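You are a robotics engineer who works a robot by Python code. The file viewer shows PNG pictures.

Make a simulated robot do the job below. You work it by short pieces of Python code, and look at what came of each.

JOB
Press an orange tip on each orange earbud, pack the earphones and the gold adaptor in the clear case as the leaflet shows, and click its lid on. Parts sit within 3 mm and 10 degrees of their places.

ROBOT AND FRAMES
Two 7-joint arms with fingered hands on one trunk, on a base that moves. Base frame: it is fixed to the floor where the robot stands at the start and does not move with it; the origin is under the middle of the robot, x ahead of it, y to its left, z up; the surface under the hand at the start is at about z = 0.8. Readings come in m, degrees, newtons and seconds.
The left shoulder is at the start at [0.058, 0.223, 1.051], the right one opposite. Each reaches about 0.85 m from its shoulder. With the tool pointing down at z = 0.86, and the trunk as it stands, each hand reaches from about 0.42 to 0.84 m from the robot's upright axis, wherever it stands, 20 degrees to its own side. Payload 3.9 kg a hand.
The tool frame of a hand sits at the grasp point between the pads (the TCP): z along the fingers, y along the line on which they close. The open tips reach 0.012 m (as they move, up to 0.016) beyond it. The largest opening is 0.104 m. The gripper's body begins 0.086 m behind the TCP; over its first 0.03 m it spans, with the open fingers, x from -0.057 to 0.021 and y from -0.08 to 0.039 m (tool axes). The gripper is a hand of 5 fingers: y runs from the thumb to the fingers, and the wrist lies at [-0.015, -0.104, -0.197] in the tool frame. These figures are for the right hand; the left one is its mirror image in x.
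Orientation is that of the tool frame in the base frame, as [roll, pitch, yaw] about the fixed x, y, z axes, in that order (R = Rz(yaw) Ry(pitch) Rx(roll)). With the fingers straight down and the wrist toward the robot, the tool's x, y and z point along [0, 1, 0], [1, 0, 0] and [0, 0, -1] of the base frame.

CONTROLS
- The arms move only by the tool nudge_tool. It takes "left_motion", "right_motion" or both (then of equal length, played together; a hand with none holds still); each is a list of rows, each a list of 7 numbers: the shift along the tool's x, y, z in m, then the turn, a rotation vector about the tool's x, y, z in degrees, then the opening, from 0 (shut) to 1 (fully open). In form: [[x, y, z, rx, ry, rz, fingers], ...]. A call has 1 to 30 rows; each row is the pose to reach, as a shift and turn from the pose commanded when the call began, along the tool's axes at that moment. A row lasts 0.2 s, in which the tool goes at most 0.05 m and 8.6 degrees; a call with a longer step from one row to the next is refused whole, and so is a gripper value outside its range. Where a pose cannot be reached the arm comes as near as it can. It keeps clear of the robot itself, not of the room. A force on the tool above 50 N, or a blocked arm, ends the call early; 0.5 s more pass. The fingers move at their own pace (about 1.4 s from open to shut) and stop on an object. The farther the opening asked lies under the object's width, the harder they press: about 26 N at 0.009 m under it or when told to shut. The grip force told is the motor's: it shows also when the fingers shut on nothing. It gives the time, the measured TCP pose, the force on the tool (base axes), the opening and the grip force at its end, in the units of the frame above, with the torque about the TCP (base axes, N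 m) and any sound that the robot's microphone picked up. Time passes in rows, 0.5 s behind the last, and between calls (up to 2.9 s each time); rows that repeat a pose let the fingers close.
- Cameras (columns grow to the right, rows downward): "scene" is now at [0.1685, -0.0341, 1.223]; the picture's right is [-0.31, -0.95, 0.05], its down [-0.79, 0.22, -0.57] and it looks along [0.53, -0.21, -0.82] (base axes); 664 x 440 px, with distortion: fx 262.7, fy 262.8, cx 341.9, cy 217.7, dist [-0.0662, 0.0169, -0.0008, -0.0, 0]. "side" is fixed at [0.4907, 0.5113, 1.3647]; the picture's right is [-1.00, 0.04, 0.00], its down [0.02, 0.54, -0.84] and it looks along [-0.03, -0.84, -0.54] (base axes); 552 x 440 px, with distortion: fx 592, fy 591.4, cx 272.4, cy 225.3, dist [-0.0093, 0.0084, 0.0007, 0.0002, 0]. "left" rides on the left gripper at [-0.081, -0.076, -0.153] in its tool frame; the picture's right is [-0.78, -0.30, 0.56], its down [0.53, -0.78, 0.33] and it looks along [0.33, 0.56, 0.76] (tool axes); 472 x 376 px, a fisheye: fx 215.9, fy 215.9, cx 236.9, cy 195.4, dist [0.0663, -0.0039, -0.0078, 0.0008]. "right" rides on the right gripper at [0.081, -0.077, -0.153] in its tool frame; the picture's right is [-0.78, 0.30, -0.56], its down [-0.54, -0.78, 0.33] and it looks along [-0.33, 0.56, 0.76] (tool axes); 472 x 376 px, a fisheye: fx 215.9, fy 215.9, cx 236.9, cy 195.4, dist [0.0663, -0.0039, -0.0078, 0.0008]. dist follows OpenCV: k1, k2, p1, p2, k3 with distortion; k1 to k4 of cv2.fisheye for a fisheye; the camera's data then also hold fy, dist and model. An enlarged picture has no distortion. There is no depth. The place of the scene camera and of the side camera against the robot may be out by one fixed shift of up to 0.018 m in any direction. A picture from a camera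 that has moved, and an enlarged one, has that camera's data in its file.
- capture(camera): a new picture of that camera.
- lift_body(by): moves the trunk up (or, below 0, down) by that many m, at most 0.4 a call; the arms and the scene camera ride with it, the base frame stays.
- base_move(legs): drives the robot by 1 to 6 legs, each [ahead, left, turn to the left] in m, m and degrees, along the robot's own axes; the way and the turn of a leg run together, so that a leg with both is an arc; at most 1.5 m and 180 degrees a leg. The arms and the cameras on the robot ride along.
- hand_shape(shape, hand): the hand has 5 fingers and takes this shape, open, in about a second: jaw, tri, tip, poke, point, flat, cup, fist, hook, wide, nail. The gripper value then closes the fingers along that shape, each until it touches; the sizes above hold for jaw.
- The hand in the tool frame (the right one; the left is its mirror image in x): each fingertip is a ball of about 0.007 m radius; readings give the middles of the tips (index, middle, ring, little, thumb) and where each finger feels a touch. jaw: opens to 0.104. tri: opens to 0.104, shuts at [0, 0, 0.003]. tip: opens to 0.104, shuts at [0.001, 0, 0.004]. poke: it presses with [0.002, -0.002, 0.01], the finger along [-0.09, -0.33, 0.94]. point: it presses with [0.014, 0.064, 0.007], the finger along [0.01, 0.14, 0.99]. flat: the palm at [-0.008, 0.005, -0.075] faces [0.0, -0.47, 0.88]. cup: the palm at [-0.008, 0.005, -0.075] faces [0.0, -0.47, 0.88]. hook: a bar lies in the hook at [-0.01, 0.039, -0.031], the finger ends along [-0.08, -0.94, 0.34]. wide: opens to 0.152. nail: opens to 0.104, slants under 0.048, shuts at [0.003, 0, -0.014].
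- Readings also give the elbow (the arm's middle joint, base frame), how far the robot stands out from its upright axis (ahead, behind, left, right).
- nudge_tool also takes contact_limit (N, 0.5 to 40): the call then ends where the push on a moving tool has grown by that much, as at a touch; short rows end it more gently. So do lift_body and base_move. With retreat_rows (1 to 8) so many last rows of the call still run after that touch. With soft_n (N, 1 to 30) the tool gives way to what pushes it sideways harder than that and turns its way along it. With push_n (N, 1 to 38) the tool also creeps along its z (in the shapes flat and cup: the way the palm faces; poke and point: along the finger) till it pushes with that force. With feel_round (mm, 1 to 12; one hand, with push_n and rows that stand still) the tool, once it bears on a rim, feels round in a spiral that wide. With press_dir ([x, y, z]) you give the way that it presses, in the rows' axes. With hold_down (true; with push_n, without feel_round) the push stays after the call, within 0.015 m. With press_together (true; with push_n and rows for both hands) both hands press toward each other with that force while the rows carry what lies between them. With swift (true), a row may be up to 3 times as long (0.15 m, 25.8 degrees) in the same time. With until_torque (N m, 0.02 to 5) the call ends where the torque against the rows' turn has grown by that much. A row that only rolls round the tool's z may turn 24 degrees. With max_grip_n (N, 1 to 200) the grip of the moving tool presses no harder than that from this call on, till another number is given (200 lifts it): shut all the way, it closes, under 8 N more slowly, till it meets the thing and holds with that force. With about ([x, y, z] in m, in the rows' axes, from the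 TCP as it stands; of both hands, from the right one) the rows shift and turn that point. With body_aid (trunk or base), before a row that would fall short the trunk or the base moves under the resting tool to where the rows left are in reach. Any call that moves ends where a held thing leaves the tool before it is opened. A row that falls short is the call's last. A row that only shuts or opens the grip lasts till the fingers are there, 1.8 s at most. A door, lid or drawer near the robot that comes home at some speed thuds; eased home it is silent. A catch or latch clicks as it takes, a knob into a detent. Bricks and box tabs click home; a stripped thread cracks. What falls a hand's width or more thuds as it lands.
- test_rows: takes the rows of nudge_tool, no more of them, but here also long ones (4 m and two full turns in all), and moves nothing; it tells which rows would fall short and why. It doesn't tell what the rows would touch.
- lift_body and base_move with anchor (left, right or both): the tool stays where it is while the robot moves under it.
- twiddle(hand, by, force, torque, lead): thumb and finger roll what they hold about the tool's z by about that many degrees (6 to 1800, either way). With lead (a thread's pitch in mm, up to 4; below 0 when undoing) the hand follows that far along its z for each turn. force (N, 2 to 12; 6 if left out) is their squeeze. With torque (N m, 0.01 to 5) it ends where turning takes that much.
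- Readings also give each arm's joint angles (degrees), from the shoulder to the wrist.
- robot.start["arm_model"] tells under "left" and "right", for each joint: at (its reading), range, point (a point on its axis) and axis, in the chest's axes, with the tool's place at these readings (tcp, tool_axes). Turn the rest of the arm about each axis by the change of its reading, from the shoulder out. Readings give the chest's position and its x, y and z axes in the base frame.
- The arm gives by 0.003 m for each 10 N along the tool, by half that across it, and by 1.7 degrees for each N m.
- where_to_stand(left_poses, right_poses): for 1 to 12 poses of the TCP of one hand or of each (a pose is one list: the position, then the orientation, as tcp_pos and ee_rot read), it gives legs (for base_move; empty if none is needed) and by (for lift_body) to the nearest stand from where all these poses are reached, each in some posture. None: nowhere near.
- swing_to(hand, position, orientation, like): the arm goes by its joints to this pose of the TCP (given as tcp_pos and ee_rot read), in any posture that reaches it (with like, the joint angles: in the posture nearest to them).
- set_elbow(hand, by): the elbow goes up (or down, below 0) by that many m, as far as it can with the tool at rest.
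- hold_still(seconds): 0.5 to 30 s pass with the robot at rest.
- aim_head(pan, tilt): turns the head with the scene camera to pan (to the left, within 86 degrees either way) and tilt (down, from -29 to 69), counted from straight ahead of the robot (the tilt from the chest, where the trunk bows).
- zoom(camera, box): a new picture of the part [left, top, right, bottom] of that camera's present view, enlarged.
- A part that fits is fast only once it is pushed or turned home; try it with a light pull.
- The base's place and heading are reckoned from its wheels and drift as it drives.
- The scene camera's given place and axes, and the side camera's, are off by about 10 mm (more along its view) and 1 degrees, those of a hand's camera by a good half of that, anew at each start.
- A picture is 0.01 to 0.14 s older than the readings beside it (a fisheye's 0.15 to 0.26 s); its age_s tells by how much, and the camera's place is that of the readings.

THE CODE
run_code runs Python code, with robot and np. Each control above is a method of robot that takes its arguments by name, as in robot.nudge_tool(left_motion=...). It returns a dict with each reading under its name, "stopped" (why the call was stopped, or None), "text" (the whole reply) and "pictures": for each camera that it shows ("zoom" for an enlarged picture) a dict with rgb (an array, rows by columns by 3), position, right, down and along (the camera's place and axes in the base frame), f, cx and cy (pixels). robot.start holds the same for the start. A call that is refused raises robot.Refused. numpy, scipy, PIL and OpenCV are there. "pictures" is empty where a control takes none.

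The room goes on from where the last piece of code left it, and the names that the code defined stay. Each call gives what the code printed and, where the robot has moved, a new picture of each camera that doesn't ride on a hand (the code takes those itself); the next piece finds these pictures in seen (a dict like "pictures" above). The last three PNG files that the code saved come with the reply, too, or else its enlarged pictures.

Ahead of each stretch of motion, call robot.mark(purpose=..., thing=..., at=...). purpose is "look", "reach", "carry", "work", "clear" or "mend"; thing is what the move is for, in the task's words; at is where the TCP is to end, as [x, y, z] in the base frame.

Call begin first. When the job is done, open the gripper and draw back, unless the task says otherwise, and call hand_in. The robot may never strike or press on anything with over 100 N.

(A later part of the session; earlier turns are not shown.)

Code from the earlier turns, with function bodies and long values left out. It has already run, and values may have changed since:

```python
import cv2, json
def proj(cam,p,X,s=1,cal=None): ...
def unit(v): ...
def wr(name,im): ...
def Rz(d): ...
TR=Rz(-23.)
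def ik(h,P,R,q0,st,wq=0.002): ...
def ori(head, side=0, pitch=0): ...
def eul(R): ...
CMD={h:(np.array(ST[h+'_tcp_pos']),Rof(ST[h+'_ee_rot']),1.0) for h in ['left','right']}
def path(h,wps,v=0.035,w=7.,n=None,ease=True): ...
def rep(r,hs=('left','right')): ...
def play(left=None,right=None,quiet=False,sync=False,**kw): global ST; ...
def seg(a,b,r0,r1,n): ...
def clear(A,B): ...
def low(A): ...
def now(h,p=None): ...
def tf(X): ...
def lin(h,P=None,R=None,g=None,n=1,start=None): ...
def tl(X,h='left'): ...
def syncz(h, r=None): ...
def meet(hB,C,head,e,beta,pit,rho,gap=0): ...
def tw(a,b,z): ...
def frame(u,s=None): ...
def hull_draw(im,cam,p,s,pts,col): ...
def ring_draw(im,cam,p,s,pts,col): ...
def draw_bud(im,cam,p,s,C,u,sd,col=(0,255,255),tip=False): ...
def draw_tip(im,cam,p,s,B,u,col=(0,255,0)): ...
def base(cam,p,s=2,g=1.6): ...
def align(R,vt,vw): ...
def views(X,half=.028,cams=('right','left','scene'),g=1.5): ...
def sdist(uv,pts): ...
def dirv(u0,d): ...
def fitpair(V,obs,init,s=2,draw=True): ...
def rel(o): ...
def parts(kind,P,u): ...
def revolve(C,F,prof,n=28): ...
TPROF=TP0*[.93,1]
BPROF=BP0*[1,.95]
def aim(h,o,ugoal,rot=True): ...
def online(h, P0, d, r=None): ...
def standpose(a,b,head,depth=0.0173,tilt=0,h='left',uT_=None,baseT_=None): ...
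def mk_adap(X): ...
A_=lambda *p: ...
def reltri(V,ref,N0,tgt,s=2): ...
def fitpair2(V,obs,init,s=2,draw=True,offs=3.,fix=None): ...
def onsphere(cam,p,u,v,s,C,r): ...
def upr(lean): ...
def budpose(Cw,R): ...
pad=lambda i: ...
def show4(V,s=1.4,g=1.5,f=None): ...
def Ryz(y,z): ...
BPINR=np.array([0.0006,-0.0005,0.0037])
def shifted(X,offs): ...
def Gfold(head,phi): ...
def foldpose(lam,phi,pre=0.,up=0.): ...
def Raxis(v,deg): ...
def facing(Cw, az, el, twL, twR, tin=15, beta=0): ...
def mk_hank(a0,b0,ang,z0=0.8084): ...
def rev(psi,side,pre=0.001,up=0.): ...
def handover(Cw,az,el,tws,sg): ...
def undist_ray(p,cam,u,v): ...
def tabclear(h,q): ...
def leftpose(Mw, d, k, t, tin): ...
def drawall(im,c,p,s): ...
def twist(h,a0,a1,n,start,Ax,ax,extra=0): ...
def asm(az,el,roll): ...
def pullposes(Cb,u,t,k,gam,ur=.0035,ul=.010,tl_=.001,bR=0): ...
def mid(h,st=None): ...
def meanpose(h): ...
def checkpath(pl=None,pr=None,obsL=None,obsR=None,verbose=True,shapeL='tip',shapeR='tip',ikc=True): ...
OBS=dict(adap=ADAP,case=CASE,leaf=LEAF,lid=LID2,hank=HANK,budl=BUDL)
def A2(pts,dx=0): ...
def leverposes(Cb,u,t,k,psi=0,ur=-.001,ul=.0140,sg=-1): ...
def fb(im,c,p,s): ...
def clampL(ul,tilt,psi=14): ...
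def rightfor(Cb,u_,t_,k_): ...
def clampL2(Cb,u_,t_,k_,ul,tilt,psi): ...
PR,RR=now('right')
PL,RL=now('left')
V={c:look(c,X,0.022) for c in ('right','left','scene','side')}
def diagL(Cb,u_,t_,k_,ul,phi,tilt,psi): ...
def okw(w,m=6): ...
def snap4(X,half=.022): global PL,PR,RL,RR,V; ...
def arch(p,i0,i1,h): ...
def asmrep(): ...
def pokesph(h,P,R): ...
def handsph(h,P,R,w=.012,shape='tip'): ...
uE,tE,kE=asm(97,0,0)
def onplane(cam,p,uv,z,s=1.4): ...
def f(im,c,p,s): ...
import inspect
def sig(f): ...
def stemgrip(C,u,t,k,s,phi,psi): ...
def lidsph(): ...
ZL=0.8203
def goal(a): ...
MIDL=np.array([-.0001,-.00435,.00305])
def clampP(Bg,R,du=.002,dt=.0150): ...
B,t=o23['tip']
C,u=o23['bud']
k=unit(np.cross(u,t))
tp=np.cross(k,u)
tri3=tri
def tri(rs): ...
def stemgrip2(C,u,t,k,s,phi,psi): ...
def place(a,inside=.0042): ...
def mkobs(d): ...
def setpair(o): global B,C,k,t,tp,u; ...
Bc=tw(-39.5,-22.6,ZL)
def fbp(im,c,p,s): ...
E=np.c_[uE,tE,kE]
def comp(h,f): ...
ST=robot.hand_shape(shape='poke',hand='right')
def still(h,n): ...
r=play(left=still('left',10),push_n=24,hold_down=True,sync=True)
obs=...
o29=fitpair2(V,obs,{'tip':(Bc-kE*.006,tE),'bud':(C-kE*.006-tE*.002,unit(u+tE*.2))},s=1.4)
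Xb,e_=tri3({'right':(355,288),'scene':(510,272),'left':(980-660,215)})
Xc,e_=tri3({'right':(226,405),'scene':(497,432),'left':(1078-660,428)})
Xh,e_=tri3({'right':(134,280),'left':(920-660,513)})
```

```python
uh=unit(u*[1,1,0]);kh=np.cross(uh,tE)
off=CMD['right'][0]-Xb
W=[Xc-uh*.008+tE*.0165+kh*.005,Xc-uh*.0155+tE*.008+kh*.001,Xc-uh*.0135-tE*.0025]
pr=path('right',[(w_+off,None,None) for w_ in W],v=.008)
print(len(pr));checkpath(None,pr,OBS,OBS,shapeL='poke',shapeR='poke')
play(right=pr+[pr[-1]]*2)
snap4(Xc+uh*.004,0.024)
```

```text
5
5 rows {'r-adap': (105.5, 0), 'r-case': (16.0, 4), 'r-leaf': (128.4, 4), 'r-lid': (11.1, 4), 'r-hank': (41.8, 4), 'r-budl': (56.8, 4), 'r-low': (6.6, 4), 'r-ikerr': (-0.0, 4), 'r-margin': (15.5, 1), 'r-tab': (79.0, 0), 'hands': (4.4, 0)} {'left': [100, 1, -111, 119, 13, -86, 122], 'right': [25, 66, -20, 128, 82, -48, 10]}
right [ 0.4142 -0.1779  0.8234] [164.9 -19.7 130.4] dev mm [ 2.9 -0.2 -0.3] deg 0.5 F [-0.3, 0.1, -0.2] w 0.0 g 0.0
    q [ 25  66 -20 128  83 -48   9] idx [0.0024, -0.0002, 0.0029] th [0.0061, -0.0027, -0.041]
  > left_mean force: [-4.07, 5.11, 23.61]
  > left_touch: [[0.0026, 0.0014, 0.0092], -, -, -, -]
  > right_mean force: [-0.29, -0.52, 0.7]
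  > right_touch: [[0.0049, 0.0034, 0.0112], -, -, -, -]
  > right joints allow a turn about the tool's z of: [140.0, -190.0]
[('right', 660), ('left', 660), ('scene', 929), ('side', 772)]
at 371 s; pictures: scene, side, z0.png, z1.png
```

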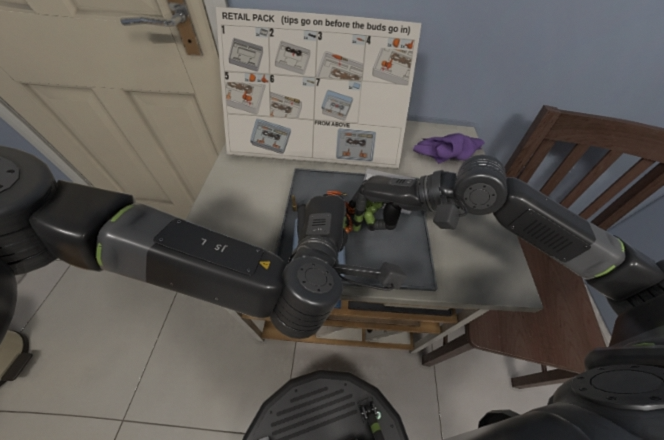

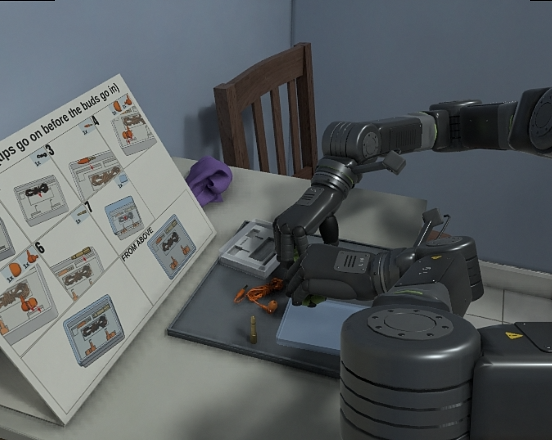

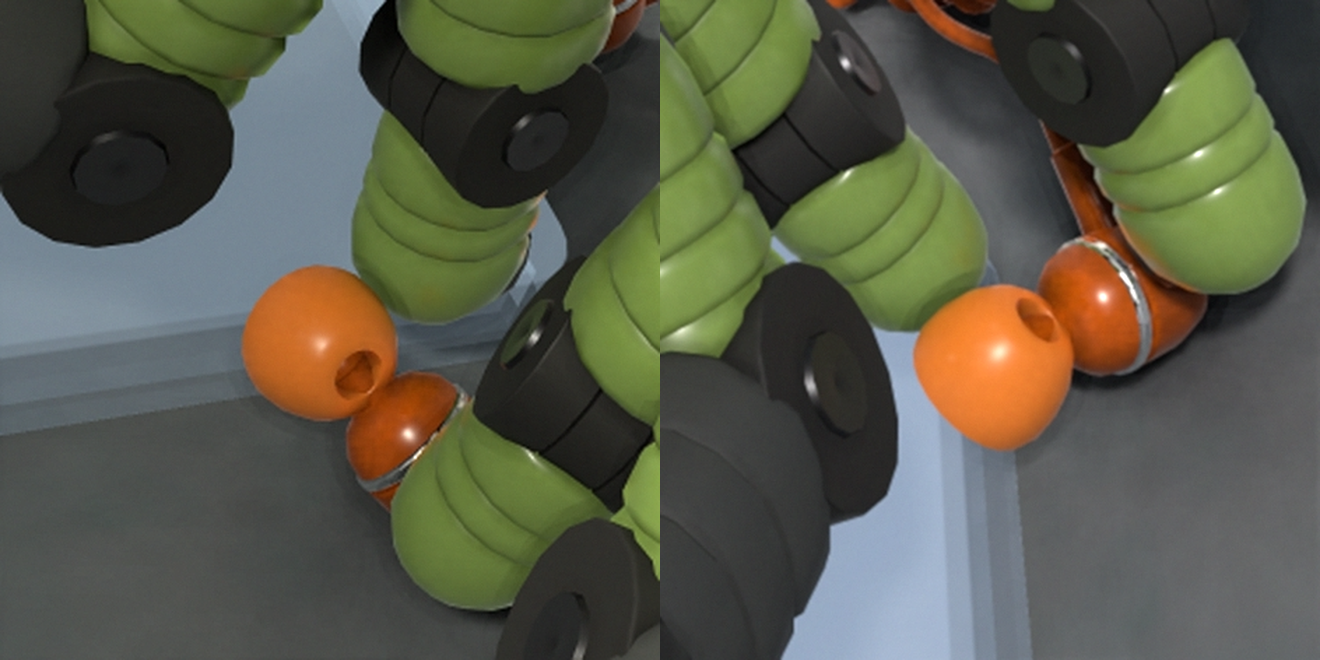

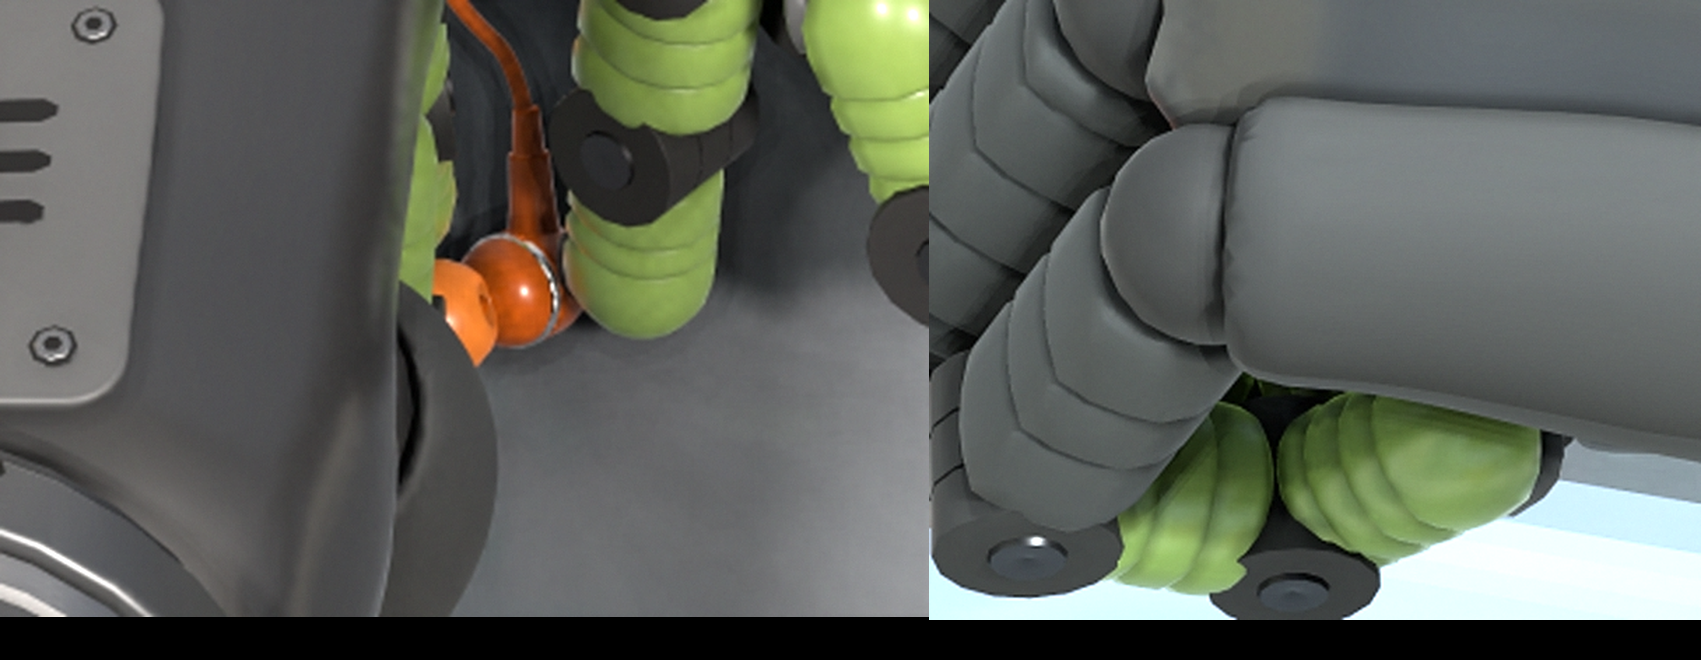

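```python
obs=mkobs({('tip','right'):{'sil':[(243,345),(252,305),(280,275),(320,264),(358,275),(386,303),(397,345),(385,385),(355,413),(325,421),(285,408),(255,382)],'hole':(357,373)},
('bud','right'):{'body':[(346,440),(356,408),(385,381),(415,371),(445,378),(465,395),(358,478),(388,508)],'ring':[(362,483),(400,470),(435,438),(462,402)]},
('tip','left'):{'sil':[(915,352),(935,315),(965,292),(1005,284),(1040,295),(1073,350),(1068,395),(1040,435),(1005,451),(970,435),(935,400)],'hole':(1038,317)},
('bud','left'):{'body':[(1038,290),(1052,256),(1085,233),(1205,305),(1185,337),(1145,363),(1110,376),(1078,370)],'ring':[(1085,241),(1120,265),(1140,300),(1146,335),(1140,365)]},
('tip','scene'):{'sil':[(440,259),(470,268),(490,290),(497,320),(490,350),(476,365)]},
('bud','scene'):{'body':[(462,262),(480,240),(510,232),(578,310),(555,335),(520,347),(495,343)],'ring':[(505,237),(535,252),(553,285),(550,330)]}})
u0=TR@unit(np.array([-.35,.7,.6]));t0=TR@unit(np.array([0,-.8,.55]))
o30=fitpair2(V,obs,{'tip':(tw(-50,-27,.820),t0),'bud':(tw(-44,-39,.816),u0)},s=1.4);setpair(o30)
o30=fitpair2(V,obs,o30,s=1.4);setpair(o30)
Xh,e_=tri3({'right':(357,373),'left':(1038-660,317)});print('hole',np.round(tf(Xh),1),e_)
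print('right edge',[np.round(tf(onplane('right',V['right'],uv,ZL)),1)[:2].tolist() for uv in [(0,360),(240,328)]],'bottom',[np.round(tf(onplane('right',V['right'],uv,.8084)),1)[:2].tolist() for uv in [(0,435),(260,396)]])
print('left edge',[np.round(tf(onplane('left',V['left'],(uv[0]-660,uv[1]),ZL)),1)[:2].tolist() for uv in [(1016,455),(1030,658)]])
def dr(im,c,p,s):
    for kind,col in (('tip',(0,255,0)),('bud',(0,255,255))):
        G=parts(kind,*o30[kind]);X=G['sil' if kind=='tip' else 'body'].reshape(-1,3);uv=proj(c,p,X,s).astype(np.float32)
        cv2.polylines(im,[cv2.convexHull(uv).astype(np.int32)],True,col,1,cv2.LINE_AA)
show4(V,f=dr)
```

```text
rms 1.13 offsets [[1.4, 0.7], [0.9, -0.9], [-0.1, -0.9], [-0.0, -0.0]] scale % [ 0.1 -4.9]
B [-50.6 -30.2   5.2] t [ 0.064 -0.869  0.491] C [-42.4 -41.1   2.3] u [-0.678  0.579  0.454] kink 108.8 B in (u,tp,k) [13.16 -4.53  0.03]
rms 1.08 offsets [[0.6, 0.4], [0.5, -0.2], [-0.7, -0.3], [-0.0, 0.0]] scale % [ 0.2 -4.8]
B [-49.9 -30.7   5.4] t [ 0.058 -0.867  0.495] C [-41.8 -41.6   2.5] u [-0.677  0.582  0.451] kink 108.7 B in (u,tp,k) [13.17 -4.5   0.03]
hole [-48.4 -38.1   8.8] [ 0.  -0.1  0.1  0. ]
right edge [[-75.6, -33.3], [-55.7, -31.3]] bottom [[-73.0, -31.7], [-50.1, -29.3]]
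left edge [[-58.8, -35.4], [-76.6, -37.0]]
[('right', 660), ('left', 660), ('scene', 929), ('side', 772)]
at 371 s; pictures: z0.png, z1.png
```

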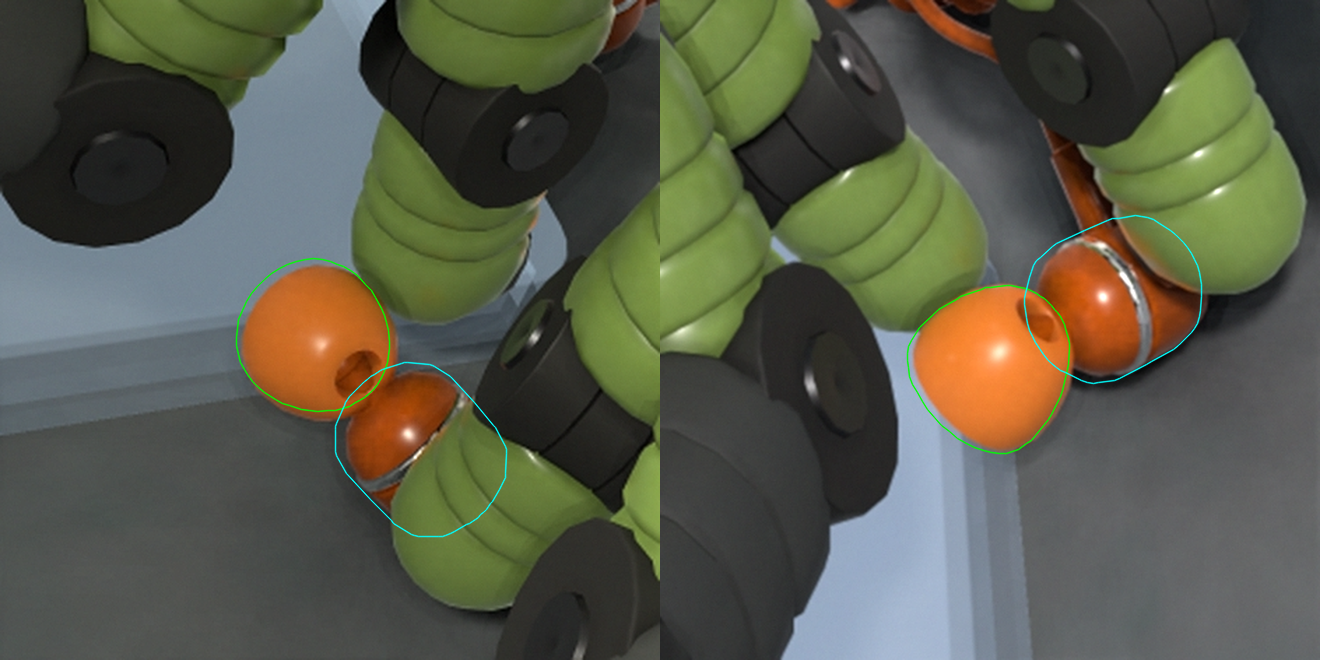

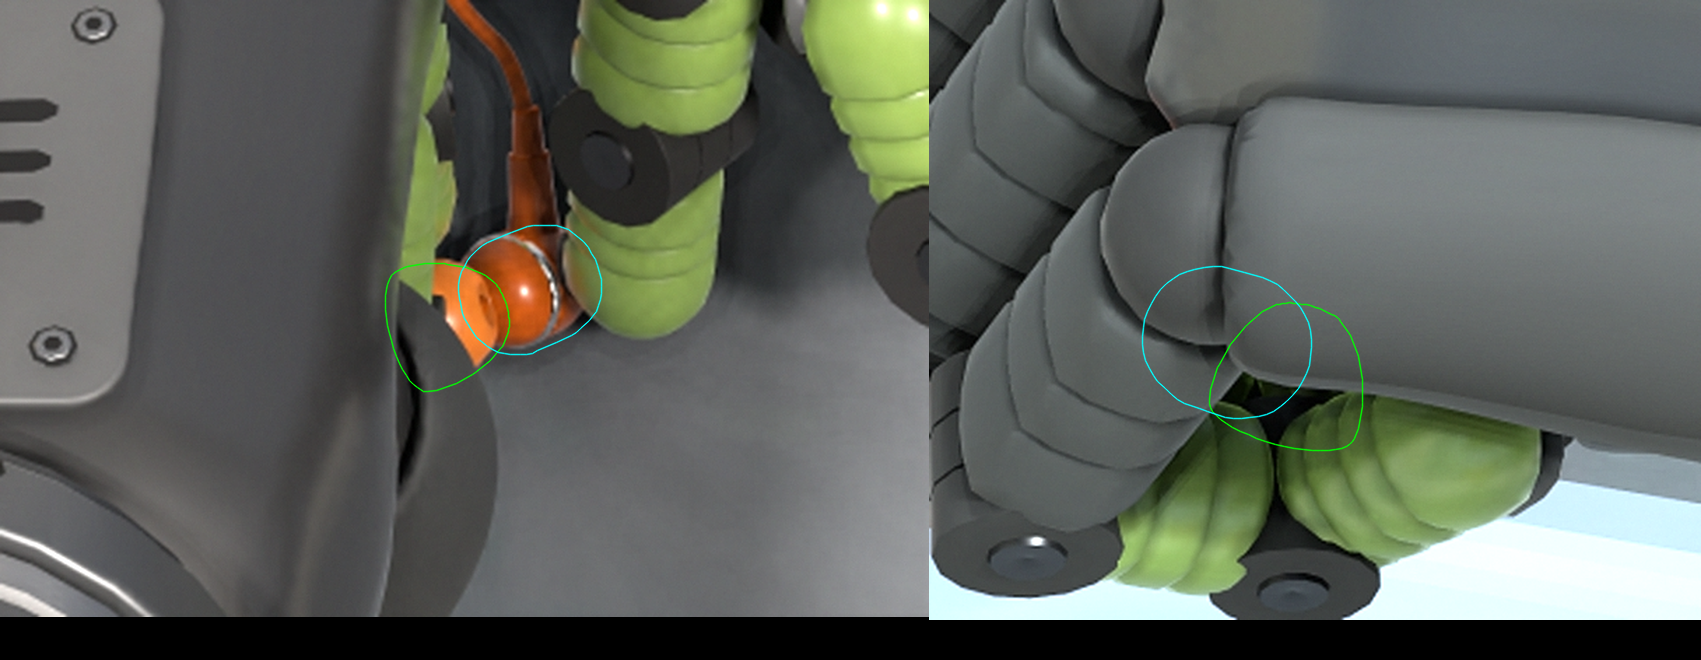

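```python
RLv=ori(-16,-8,0)
PLs=tw(-72,30,0.875)
pl=path('left',[(CMD['left'][0]+tE*.022+uE*.004,None,None),(PLs,RLv,1)],v=.025,n=10)
R1=ori(100,-10,5)
PRs=tw(-32,-50,0.878)
pr=path('right',[(CMD['right'][0]-uh*.006+tE*.012,None,None),(PRs,R1,1)],v=.025,n=10)
checkpath(pl,pr,OBS,OBS,shapeL='poke',shapeR='poke')
So=handsph('right',PRs,R1,.106);Sl=handsph('left',PLs,RLv,.106)
print('open R vs L',clear(So,Sl),low(So),low(Sl),{n_:(clear(So,OBS[n_])[0],clear(Sl,OBS[n_])[0]) for n_ in OBS})
```

```text
10 rows {'l-adap': (49.7, 0), 'l-case': (67.9, 0), 'l-leaf': (176.9, 0), 'l-lid': (9.9, 0), 'l-hank': (57.0, 0), 'l-budl': (40.3, 0), 'l-low': (20.2, 0), 'l-ikerr': (-0.0, 9), 'l-margin': (23.5, 1), 'l-tab': (108.0, 1), 'r-adap': (102.0, 9), 'r-case': (27.8, 0), 'r-leaf': (131.8, 0), 'r-lid': (23.7, 0), 'r-hank': (54.4, 0), 'r-budl': (67.3, 0), 'r-low': (21.9, 0), 'r-ikerr': (-0.0, 9), 'r-margin': (16.2, 0), 'r-tab': (79.0, 3), 'hands': (16.7, 1)} {'left': [110, 13, -96, 117, 60, -76, 97], 'right': [70, 60, -50, 114, 110, -75, -56]}
open R vs L (np.float64(27.2), 3, 36) 53.9 55.8 {'adap': (np.float64(89.6), np.float64(33.0)), 'case': (np.float64(35.2), np.float64(99.3)), 'leaf': (np.float64(145.0), np.float64(156.8)), 'lid': (np.float64(53.6), np.float64(45.7)), 'hank': (np.float64(83.7), np.float64(57.0)), 'budl': (np.float64(69.0), np.float64(36.5))}
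at 371 s; pictures: none, as the robot has not moved
```

```python
robot.mark(purpose='mend',thing='right earbud with its wedged tip',at=[float(x) for x in PRs])
play(left=pl,right=pr)
ST=robot.hand_shape(shape='tip',hand='left');CMD['left']=(CMD['left'][0],CMD['left'][1],1.)
ST=robot.hand_shape(shape='tip',hand='right');CMD['right']=(CMD['right'][0],CMD['right'][1],1.)
print(ST['left_tcp_pos'],CMD['left'][0],ST['left_ee_rot'],eul(CMD['left'][1]))
snap4(tw(-41,-37,.817),0.028)
```

```text
left [ 0.4201 -0.089   0.8645] [-179.1    7.7   74.5] dev mm [0. 0. 0.] deg 0.0 F [-0.8, 0.0, -0.2] w 0.0 g 0.1
    q [110  13 -97 116  60 -75  97] idx [-0.0017, -0.0002, 0.0036] th [-0.0058, -0.0032, -0.0412]
right [ 0.4251 -0.1784  0.8781] [ 175.1    9.9 -169.7] dev mm [ 1.8 -0.1  0.1] deg 0.3 F [1.7, 0.9, 0.1] w 0.0 g 0.1
    q [ 57  51 -30 114 102 -88 -52] idx [0.0033, 0.0, 0.0033] th [0.0061, -0.0027, -0.041]
  > left joints allow a turn about the tool's z of: [230.0, -100.0]
  > right joints allow a turn about the tool's z of: [90.0, -150.0]
[0.4201, -0.089, 0.8643] [ 0.4201 -0.089   0.8645] [-179.1, 7.7, 74.5] [-179.1    7.7   74.5]
[('right', 660), ('left', 660), ('scene', 929), ('side', 772)]
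at 378 s; pictures: scene, side, z0.png, z1.png
```

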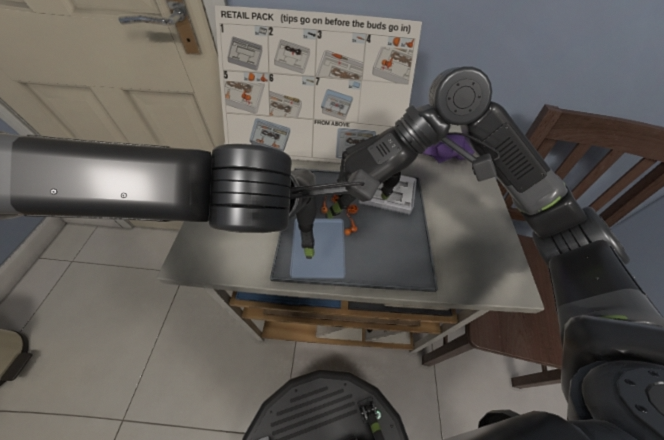

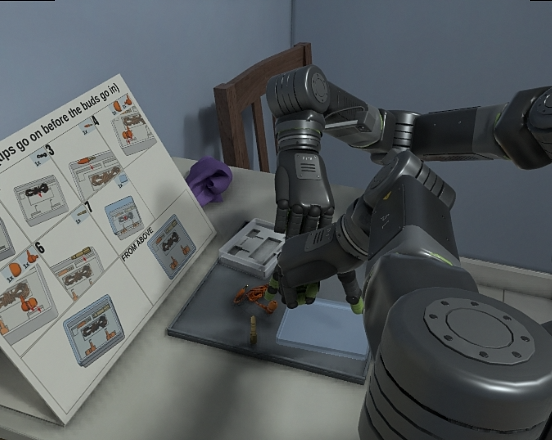

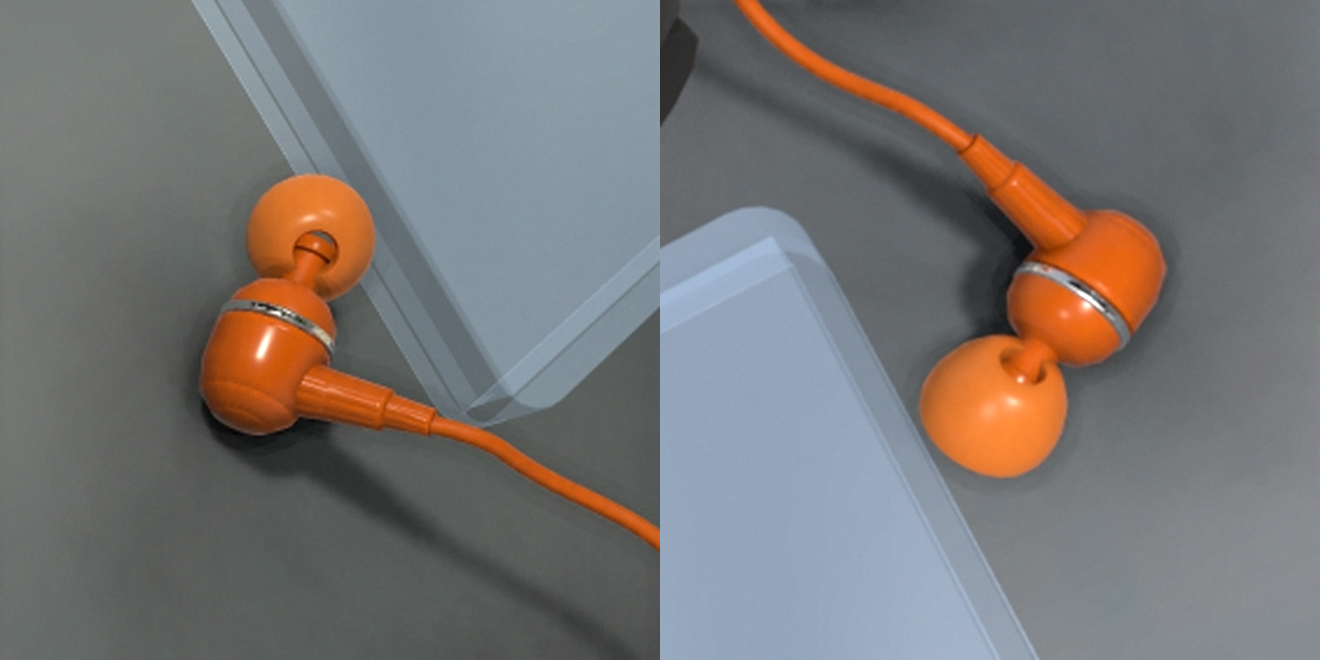

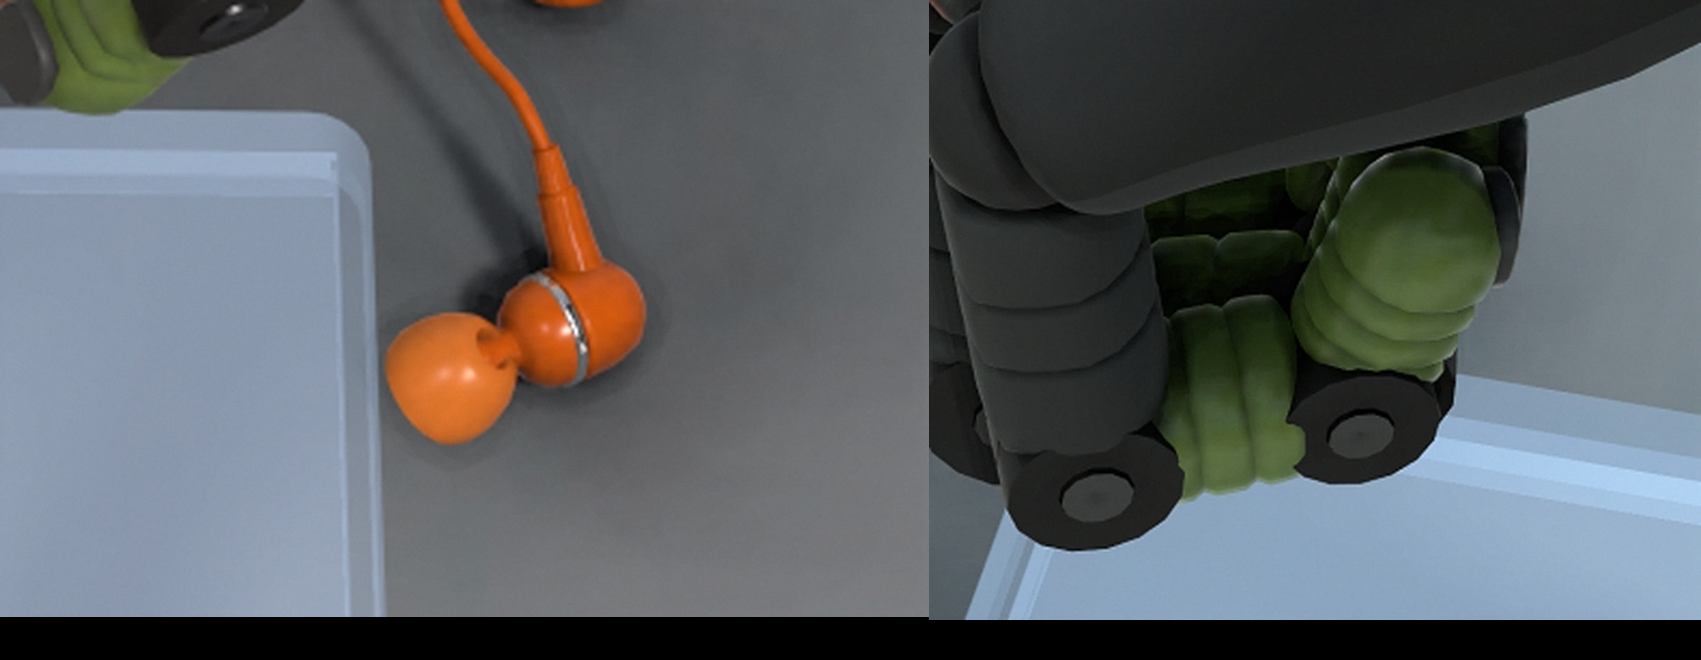

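```python
obs=mkobs({('tip','right'):{'sil':[(246,238),(255,203),(280,180),(312,173),(345,183),(368,208),(375,240),(366,272),(345,295),(257,272)],'hole':(316,249)},
('bud','right'):{'body':[(200,385),(205,345),(222,310),(245,286),(280,277),(312,288),(333,315),(336,345),(290,425),(255,436),(222,425),(205,405)],'ring':[(222,312),(250,305),(280,312),(310,328),(332,350)]},
('tip','left'):{'sil':[(919,405),(928,375),(955,348),(985,336),(1010,336),(1062,375),(1068,405),(1058,442),(1035,468),(1005,478),(970,468),(938,442)],'hole':(1023,366)},
('bud','left'):{'body':[(1007,305),(1015,272),(1090,210),(1125,213),(1153,235),(1167,268),(1160,298),(1130,340),(1105,360),(1075,367),(1015,330)],'ring':[(1022,270),(1055,273),(1090,295),(1115,322),(1123,343)]},
('tip','scene'):{'sil':[(385,365),(395,335),(420,317),(455,311),(485,318),(516,380),(505,415),(480,438),(450,444),(420,430),(395,400)],'hole':(493,349)},
('bud','scene'):{'body':[(497,320),(508,292),(535,273),(605,260),(632,275),(646,310),(638,345),(610,368),(585,381),(555,388),(525,378)],'ring':[(537,277),(562,298),(578,330),(582,360),(572,382)]}})
o31=fitpair2(V,obs,{'tip':(tw(-46,-32,.813),TR@unit(np.array([.1,-.7,.7]))),'bud':(tw(-38,-46,.8142),TR@unit(np.array([-.5,.8,.1])))},s=1.4);setpair(o31)
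o31=fitpair2(V,obs,o31,s=1.4);setpair(o31)
F_=np.c_[u,tp,k];print('tip centre',np.round(F_.T@(B+t*.00435-C)*1e3,2),'top',np.round(F_.T@(B+t*.0087-C)*1e3,2))
Xe,e_=tri3({'right':(435,421),'left':(970-660,145),'scene':(547,149)});print('end',np.round(tf(Xe),1),e_)
Xh,e_=tri3({'right':(316,249),'left':(1023-660,366),'scene':(493,349)});print('hole',np.round(tf(Xh),1),e_,np.round(tf(B+t*.0087),1))
sd=unit(Xe-(C-u*.002));print('stem',np.round(TR.T@sd,2),np.round(F_.T@sd,2))
snap4(B+t*.006,0.012)
```

```text
rms 1.23 offsets [[0.4, -3.4], [1.1, 1.4], [0.7, 1.5], [0.0, -0.0]] scale % [ 3.4 -0.3]
B [-46.2 -33.7  -2.1] t [ 0.069 -0.61   0.789] C [-38.5 -46.5   0.1] u [-0.563  0.817  0.124] kink 116.1 B in (u,tp,k) [14.53 -4.12 -0.47]
rms 1.23 offsets [[0.8, -3.3], [0.6, 1.2], [0.4, 1.2], [-0.0, -0.0]] scale % [ 3.3 -0.4]
B [-46.5 -34.   -2.1] t [ 0.07  -0.609  0.79 ] C [-38.8 -46.8   0.1] u [-0.563  0.817  0.124] kink 116.1 B in (u,tp,k) [14.52 -4.12 -0.47]
tip centre [12.61 -0.22 -0.47] top [10.7   3.69 -0.47]
end [-30.7 -42.6  15.6] [-0.5 -0.2  0.1 -0.  -0.3 -0.6]
hole [-48.6 -39.4   7.4] [-0.2  0.   0.2  0.3 -0.2 -0.6] [-45.9 -39.3   4.7]
stem [0.38 0.32 0.87] [0.16 0.65 0.74]
[('right', 660), ('left', 660), ('scene', 929), ('side', 772)]
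at 380 s; pictures: z0.png, z1.png
```

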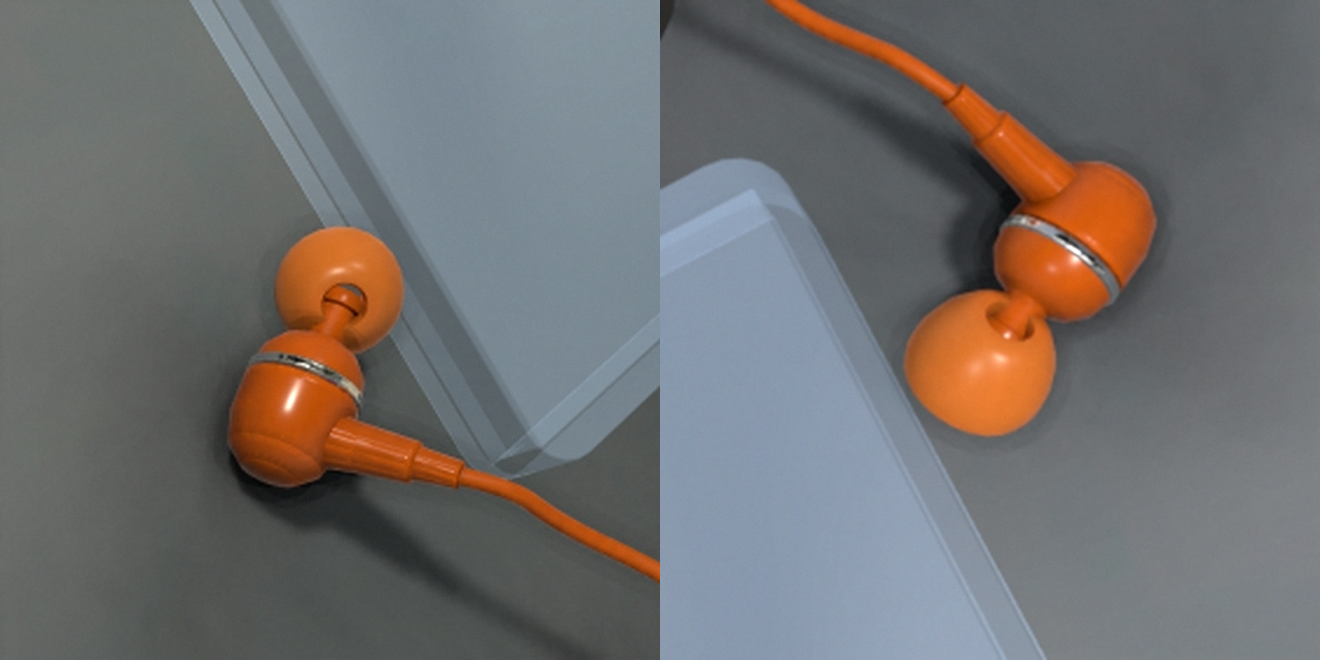

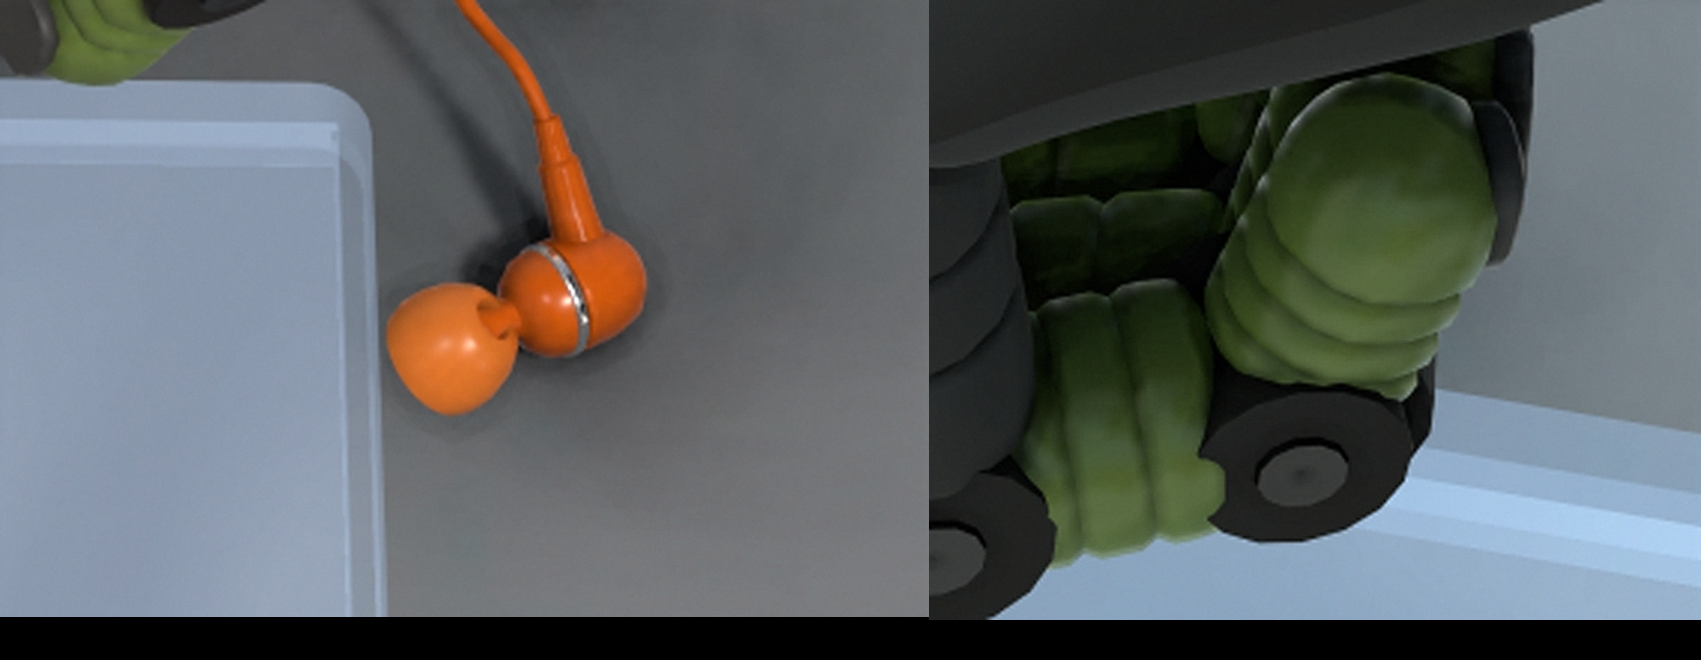

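```python
ims=[]
for c,(cx,cy) in (('right',(340,320)),('left',(1010-660,320)),('scene',(490,325))):
    im=base(c,V[c],1.4,1.5);cr=im[cy-110:cy+110,cx-110:cx+110];ims.append(cv2.resize(cr,None,fx=2.6,fy=2.6,interpolation=cv2.INTER_CUBIC))
wr('a.png',np.hstack(ims))
Xl,e_=tri3({'right':(343,300),'left':(1007-660,328),'scene':(493,321)});print('lip',np.round(tf(Xl),1),e_)
Xh,e_=tri3({'right':(344,303),'left':(1011-660,321),'scene':(494,320)});print('hole',np.round(tf(Xh),1),e_)
Xt_,e_=tri3({'right':(339,290),'left':(980-660,362),'scene':(452,346)});print('tip sil centre',np.round(tf(Xt_),1),e_)
Xc,e_=tri3({'right':(292,420),'left':(1090-660,226),'scene':(588,287)});print('bud back centre',np.round(tf(Xc),1),e_)
Xf,e_=tri3({'right':(306,392),'left':(1060-660,258),'scene':(556,300)});print('bud front centre',np.round(tf(Xf),1),e_)
```

```text
lip [-48.7 -39.1   7.1] [-0.1 -0.   0.4  0.1 -0.4 -0.4]
hole [-48.4 -39.4   7.2] [-0.2  0.   0.2  0.3 -0.2 -0.6]
tip sil centre [-49.2 -35.8   3.1] [-0.1  0.1  0.3  0.3 -0.3 -0.5]
bud back centre [-41.3 -48.2   3.9] [-0.4 -0.1  0.   0.2 -0.2 -0.7]
bud front centre [-42.8 -45.1   3.5] [-0.5 -0.1  0.2  0.1 -0.4 -0.7]
at 380 s; pictures: a.png
```

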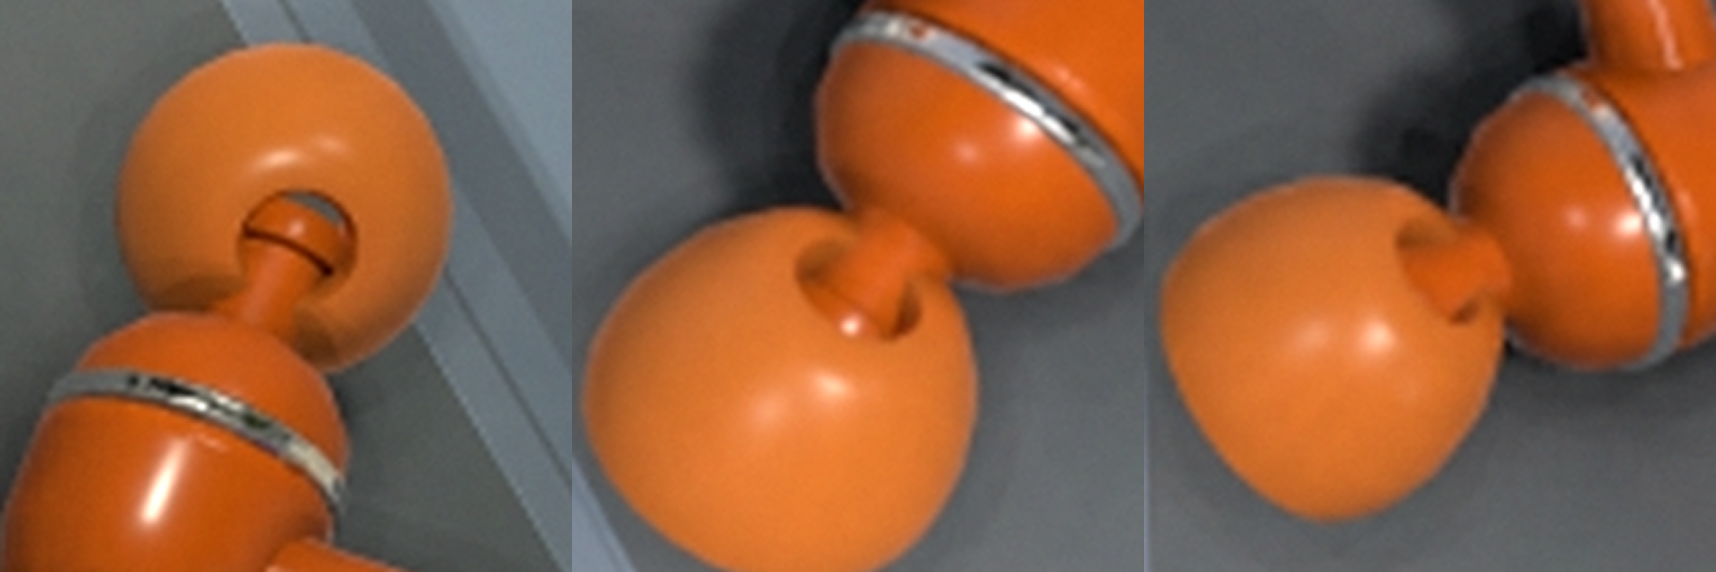

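```python
def Jc(a,inside=.004): return tw(a,-26.6+(a+41)*0.123,ZL)+uE*inside+tE*.00435
J=Jc(-38)
def budpin(J,uh,al,s=.0135,up=.0025):
    ub=uh*np.cos(np.radians(al))+tE*np.sin(np.radians(al))   # al>0: bud hangs down
    return J-ub*s+tE*up
qR=np.array(ST['right_joint angles']);qL=np.array(ST['left_joint angles'])
Lc=[]
for head in (-46,-36,-26,-16,-6):
  for side in (0,-8,-16,-24):
    for pitch in (-5,0,5,10):
        R=ori(head,side,pitch);P=J+uE*.0015+tE*.0095-R@MIDL;Lc.append((head,side,pitch,P,R,handsph('left',P,R,-.005)))
Rc=[]
for head in (-26,-16,-6,4,14):
  for side in (10,20,30,40):
    for pitch in (-30,-20,-10,0,10,20):
        R=ori(head,side,pitch);uh_=Rz(head+16)@uE*1.0
        Ss=[handsph('right',budpin(J,uh_,al)-R@BPINR,R,.0095) for al in (-15,10,30)]
        if min(low(S) for S in Ss)<0 or min(clear(S,OBS['case'])[0] for S in Ss)<4: continue
        q,e,_,m=ik('right',budpin(J,uh_,10)-R@BPINR,R,np.array([25,66,-20,128,83,-48,9.]),ST)
        Rc.append((head,side,pitch,round(e,1),round(m),tabclear('right',q),Ss))
print(len(Rc),sum(r[3]<.5 and r[4]>3 for r in Rc))
out=[]
for L in Lc:
    for r in Rc:
        if r[3]>.5 or r[4]<=3: continue
        c=[clear(L[5],S) for S in r[6]];out.append((min(x[0] for x in c),[x[0] for x in c],c[0][1:],L[:3],r[:6]))
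out.sort(key=lambda x:-x[0])
for o_ in out[:25]: print(o_)
```

```text
72 33
(np.float64(3.5), [np.float64(3.5), np.float64(4.8), np.float64(5.2)], (16, 15), (-6, -24, 10), (-26, 30, -20, np.float64(0.0), 11, 74))
(np.float64(3.3), [np.float64(3.3), np.float64(4.2), np.float64(4.0)], (0, 0), (-16, -24, 10), (-26, 20, -20, np.float64(0.0), 13, 107))
(np.float64(3.3), [np.float64(3.3), np.float64(4.8), np.float64(5.2)], (0, 0), (-6, -24, 5), (-26, 30, -20, np.float64(0.0), 11, 74))
(np.float64(3.2), [np.float64(3.2), np.float64(4.2), np.float64(3.9)], (16, 15), (-6, -24, 5), (-26, 20, -20, np.float64(0.0), 13, 107))
(np.float64(3.2), [np.float64(3.2), np.float64(4.4), np.float64(4.1)], (0, 0), (-6, -24, 10), (-16, 20, -20, np.float64(0.0), 16, 101))
(np.float64(3.1), [np.float64(3.1), np.float64(4.4), np.float64(4.1)], (16, 15), (-6, -16, 10), (-16, 20, -20, np.float64(0.0), 16, 101))
(np.float64(3.0), [np.float64(3.0), np.float64(4.8), np.float64(5.2)], (16, 15), (-6, -16, 10), (-26, 30, -20, np.float64(0.0), 11, 74))
(np.float64(2.9), [np.float64(2.9), np.float64(4.2), np.float64(4.0)], (16, 15), (-16, -16, 10), (-26, 20, -20, np.float64(0.0), 13, 107))
(np.float64(2.9), [np.float64(3.3), np.float64(3.4), np.float64(2.9)], (0, 0), (-6, -16, 5), (-26, 30, -20, np.float64(0.0), 11, 74))
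(np.float64(2.7), [np.float64(2.7), np.float64(4.2), np.float64(4.0)], (0, 0), (-16, -24, 5), (-26, 20, -20, np.float64(0.0), 13, 107))
(np.float64(2.7), [np.float64(2.7), np.float64(4.4), np.float64(4.1)], (0, 0), (-6, -24, 5), (-16, 20, -20, np.float64(0.0), 16, 101))
(np.float64(2.7), [np.float64(2.7), np.float64(4.1), np.float64(3.9)], (16, 15), (-6, -24, 10), (-26, 20, -20, np.float64(0.0), 13, 107))
(np.float64(2.5), [np.float64(2.5), np.float64(3.6), np.float64(2.5)], (0, 1), (-26, -16, 10), (-26, 10, -20, np.float64(0.0), 16, 144))
(np.float64(2.5), [np.float64(2.5), np.float64(3.6), np.float64(2.5)], (0, 1), (-26, -24, 10), (-26, 10, -20, np.float64(0.0), 16, 144))
(np.float64(2.5), [np.float64(2.5), np.float64(4.9), np.float64(5.3)], (0, 0), (-16, -16, 10), (-26, 30, -20, np.float64(0.0), 11, 74))
(np.float64(2.5), [np.float64(2.5), np.float64(4.9), np.float64(5.2)], (0, 0), (-16, -24, 10), (-26, 30, -20, np.float64(0.0), 11, 74))
(np.float64(2.5), [np.float64(2.8), np.float64(3.6), np.float64(2.5)], (16, 15), (-6, -24, 10), (-16, 10, -20, np.float64(0.0), 18, 144))
(np.float64(2.4), [np.float64(2.4), np.float64(4.9), np.float64(5.3)], (0, 0), (-16, -8, 10), (-26, 30, -20, np.float64(0.0), 11, 74))
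(np.float64(2.4), [np.float64(2.4), np.float64(3.7), np.float64(2.6)], (0, 1), (-16, -16, 10), (-16, 10, -20, np.float64(0.0), 18, 144))
(np.float64(2.4), [np.float64(2.7), np.float64(3.5), np.float64(2.4)], (16, 15), (-16, -24, 10), (-26, 10, -20, np.float64(0.0), 16, 144))
(np.float64(2.4), [np.float64(2.4), np.float64(3.7), np.float64(2.6)], (0, 1), (-16, -24, 10), (-16, 10, -20, np.float64(0.0), 18, 144))
(np.float64(2.4), [np.float64(2.4), np.float64(5.5), np.float64(4.6)], (0, 0), (-6, -24, 10), (-16, 40, -10, np.float64(0.0), 8, 38))
(np.float64(2.3), [np.float64(2.3), np.float64(3.8), np.float64(2.7)], (0, 1), (-6, -16, 10), (-6, 10, -20, np.float64(0.0), 20, 134))
(np.float64(2.3), [np.float64(2.3), np.float64(3.8), np.float64(2.7)], (0, 1), (-6, -24, 10), (-6, 10, -20, np.float64(0.0), 20, 134))
(np.float64(2.1), [np.float64(2.1), np.float64(3.6), np.float64(2.5)], (0, 1), (-26, -24, 5), (-26, 10, -20, np.float64(0.0), 16, 144))
at 380 s; pictures: none, as the robot has not moved
```

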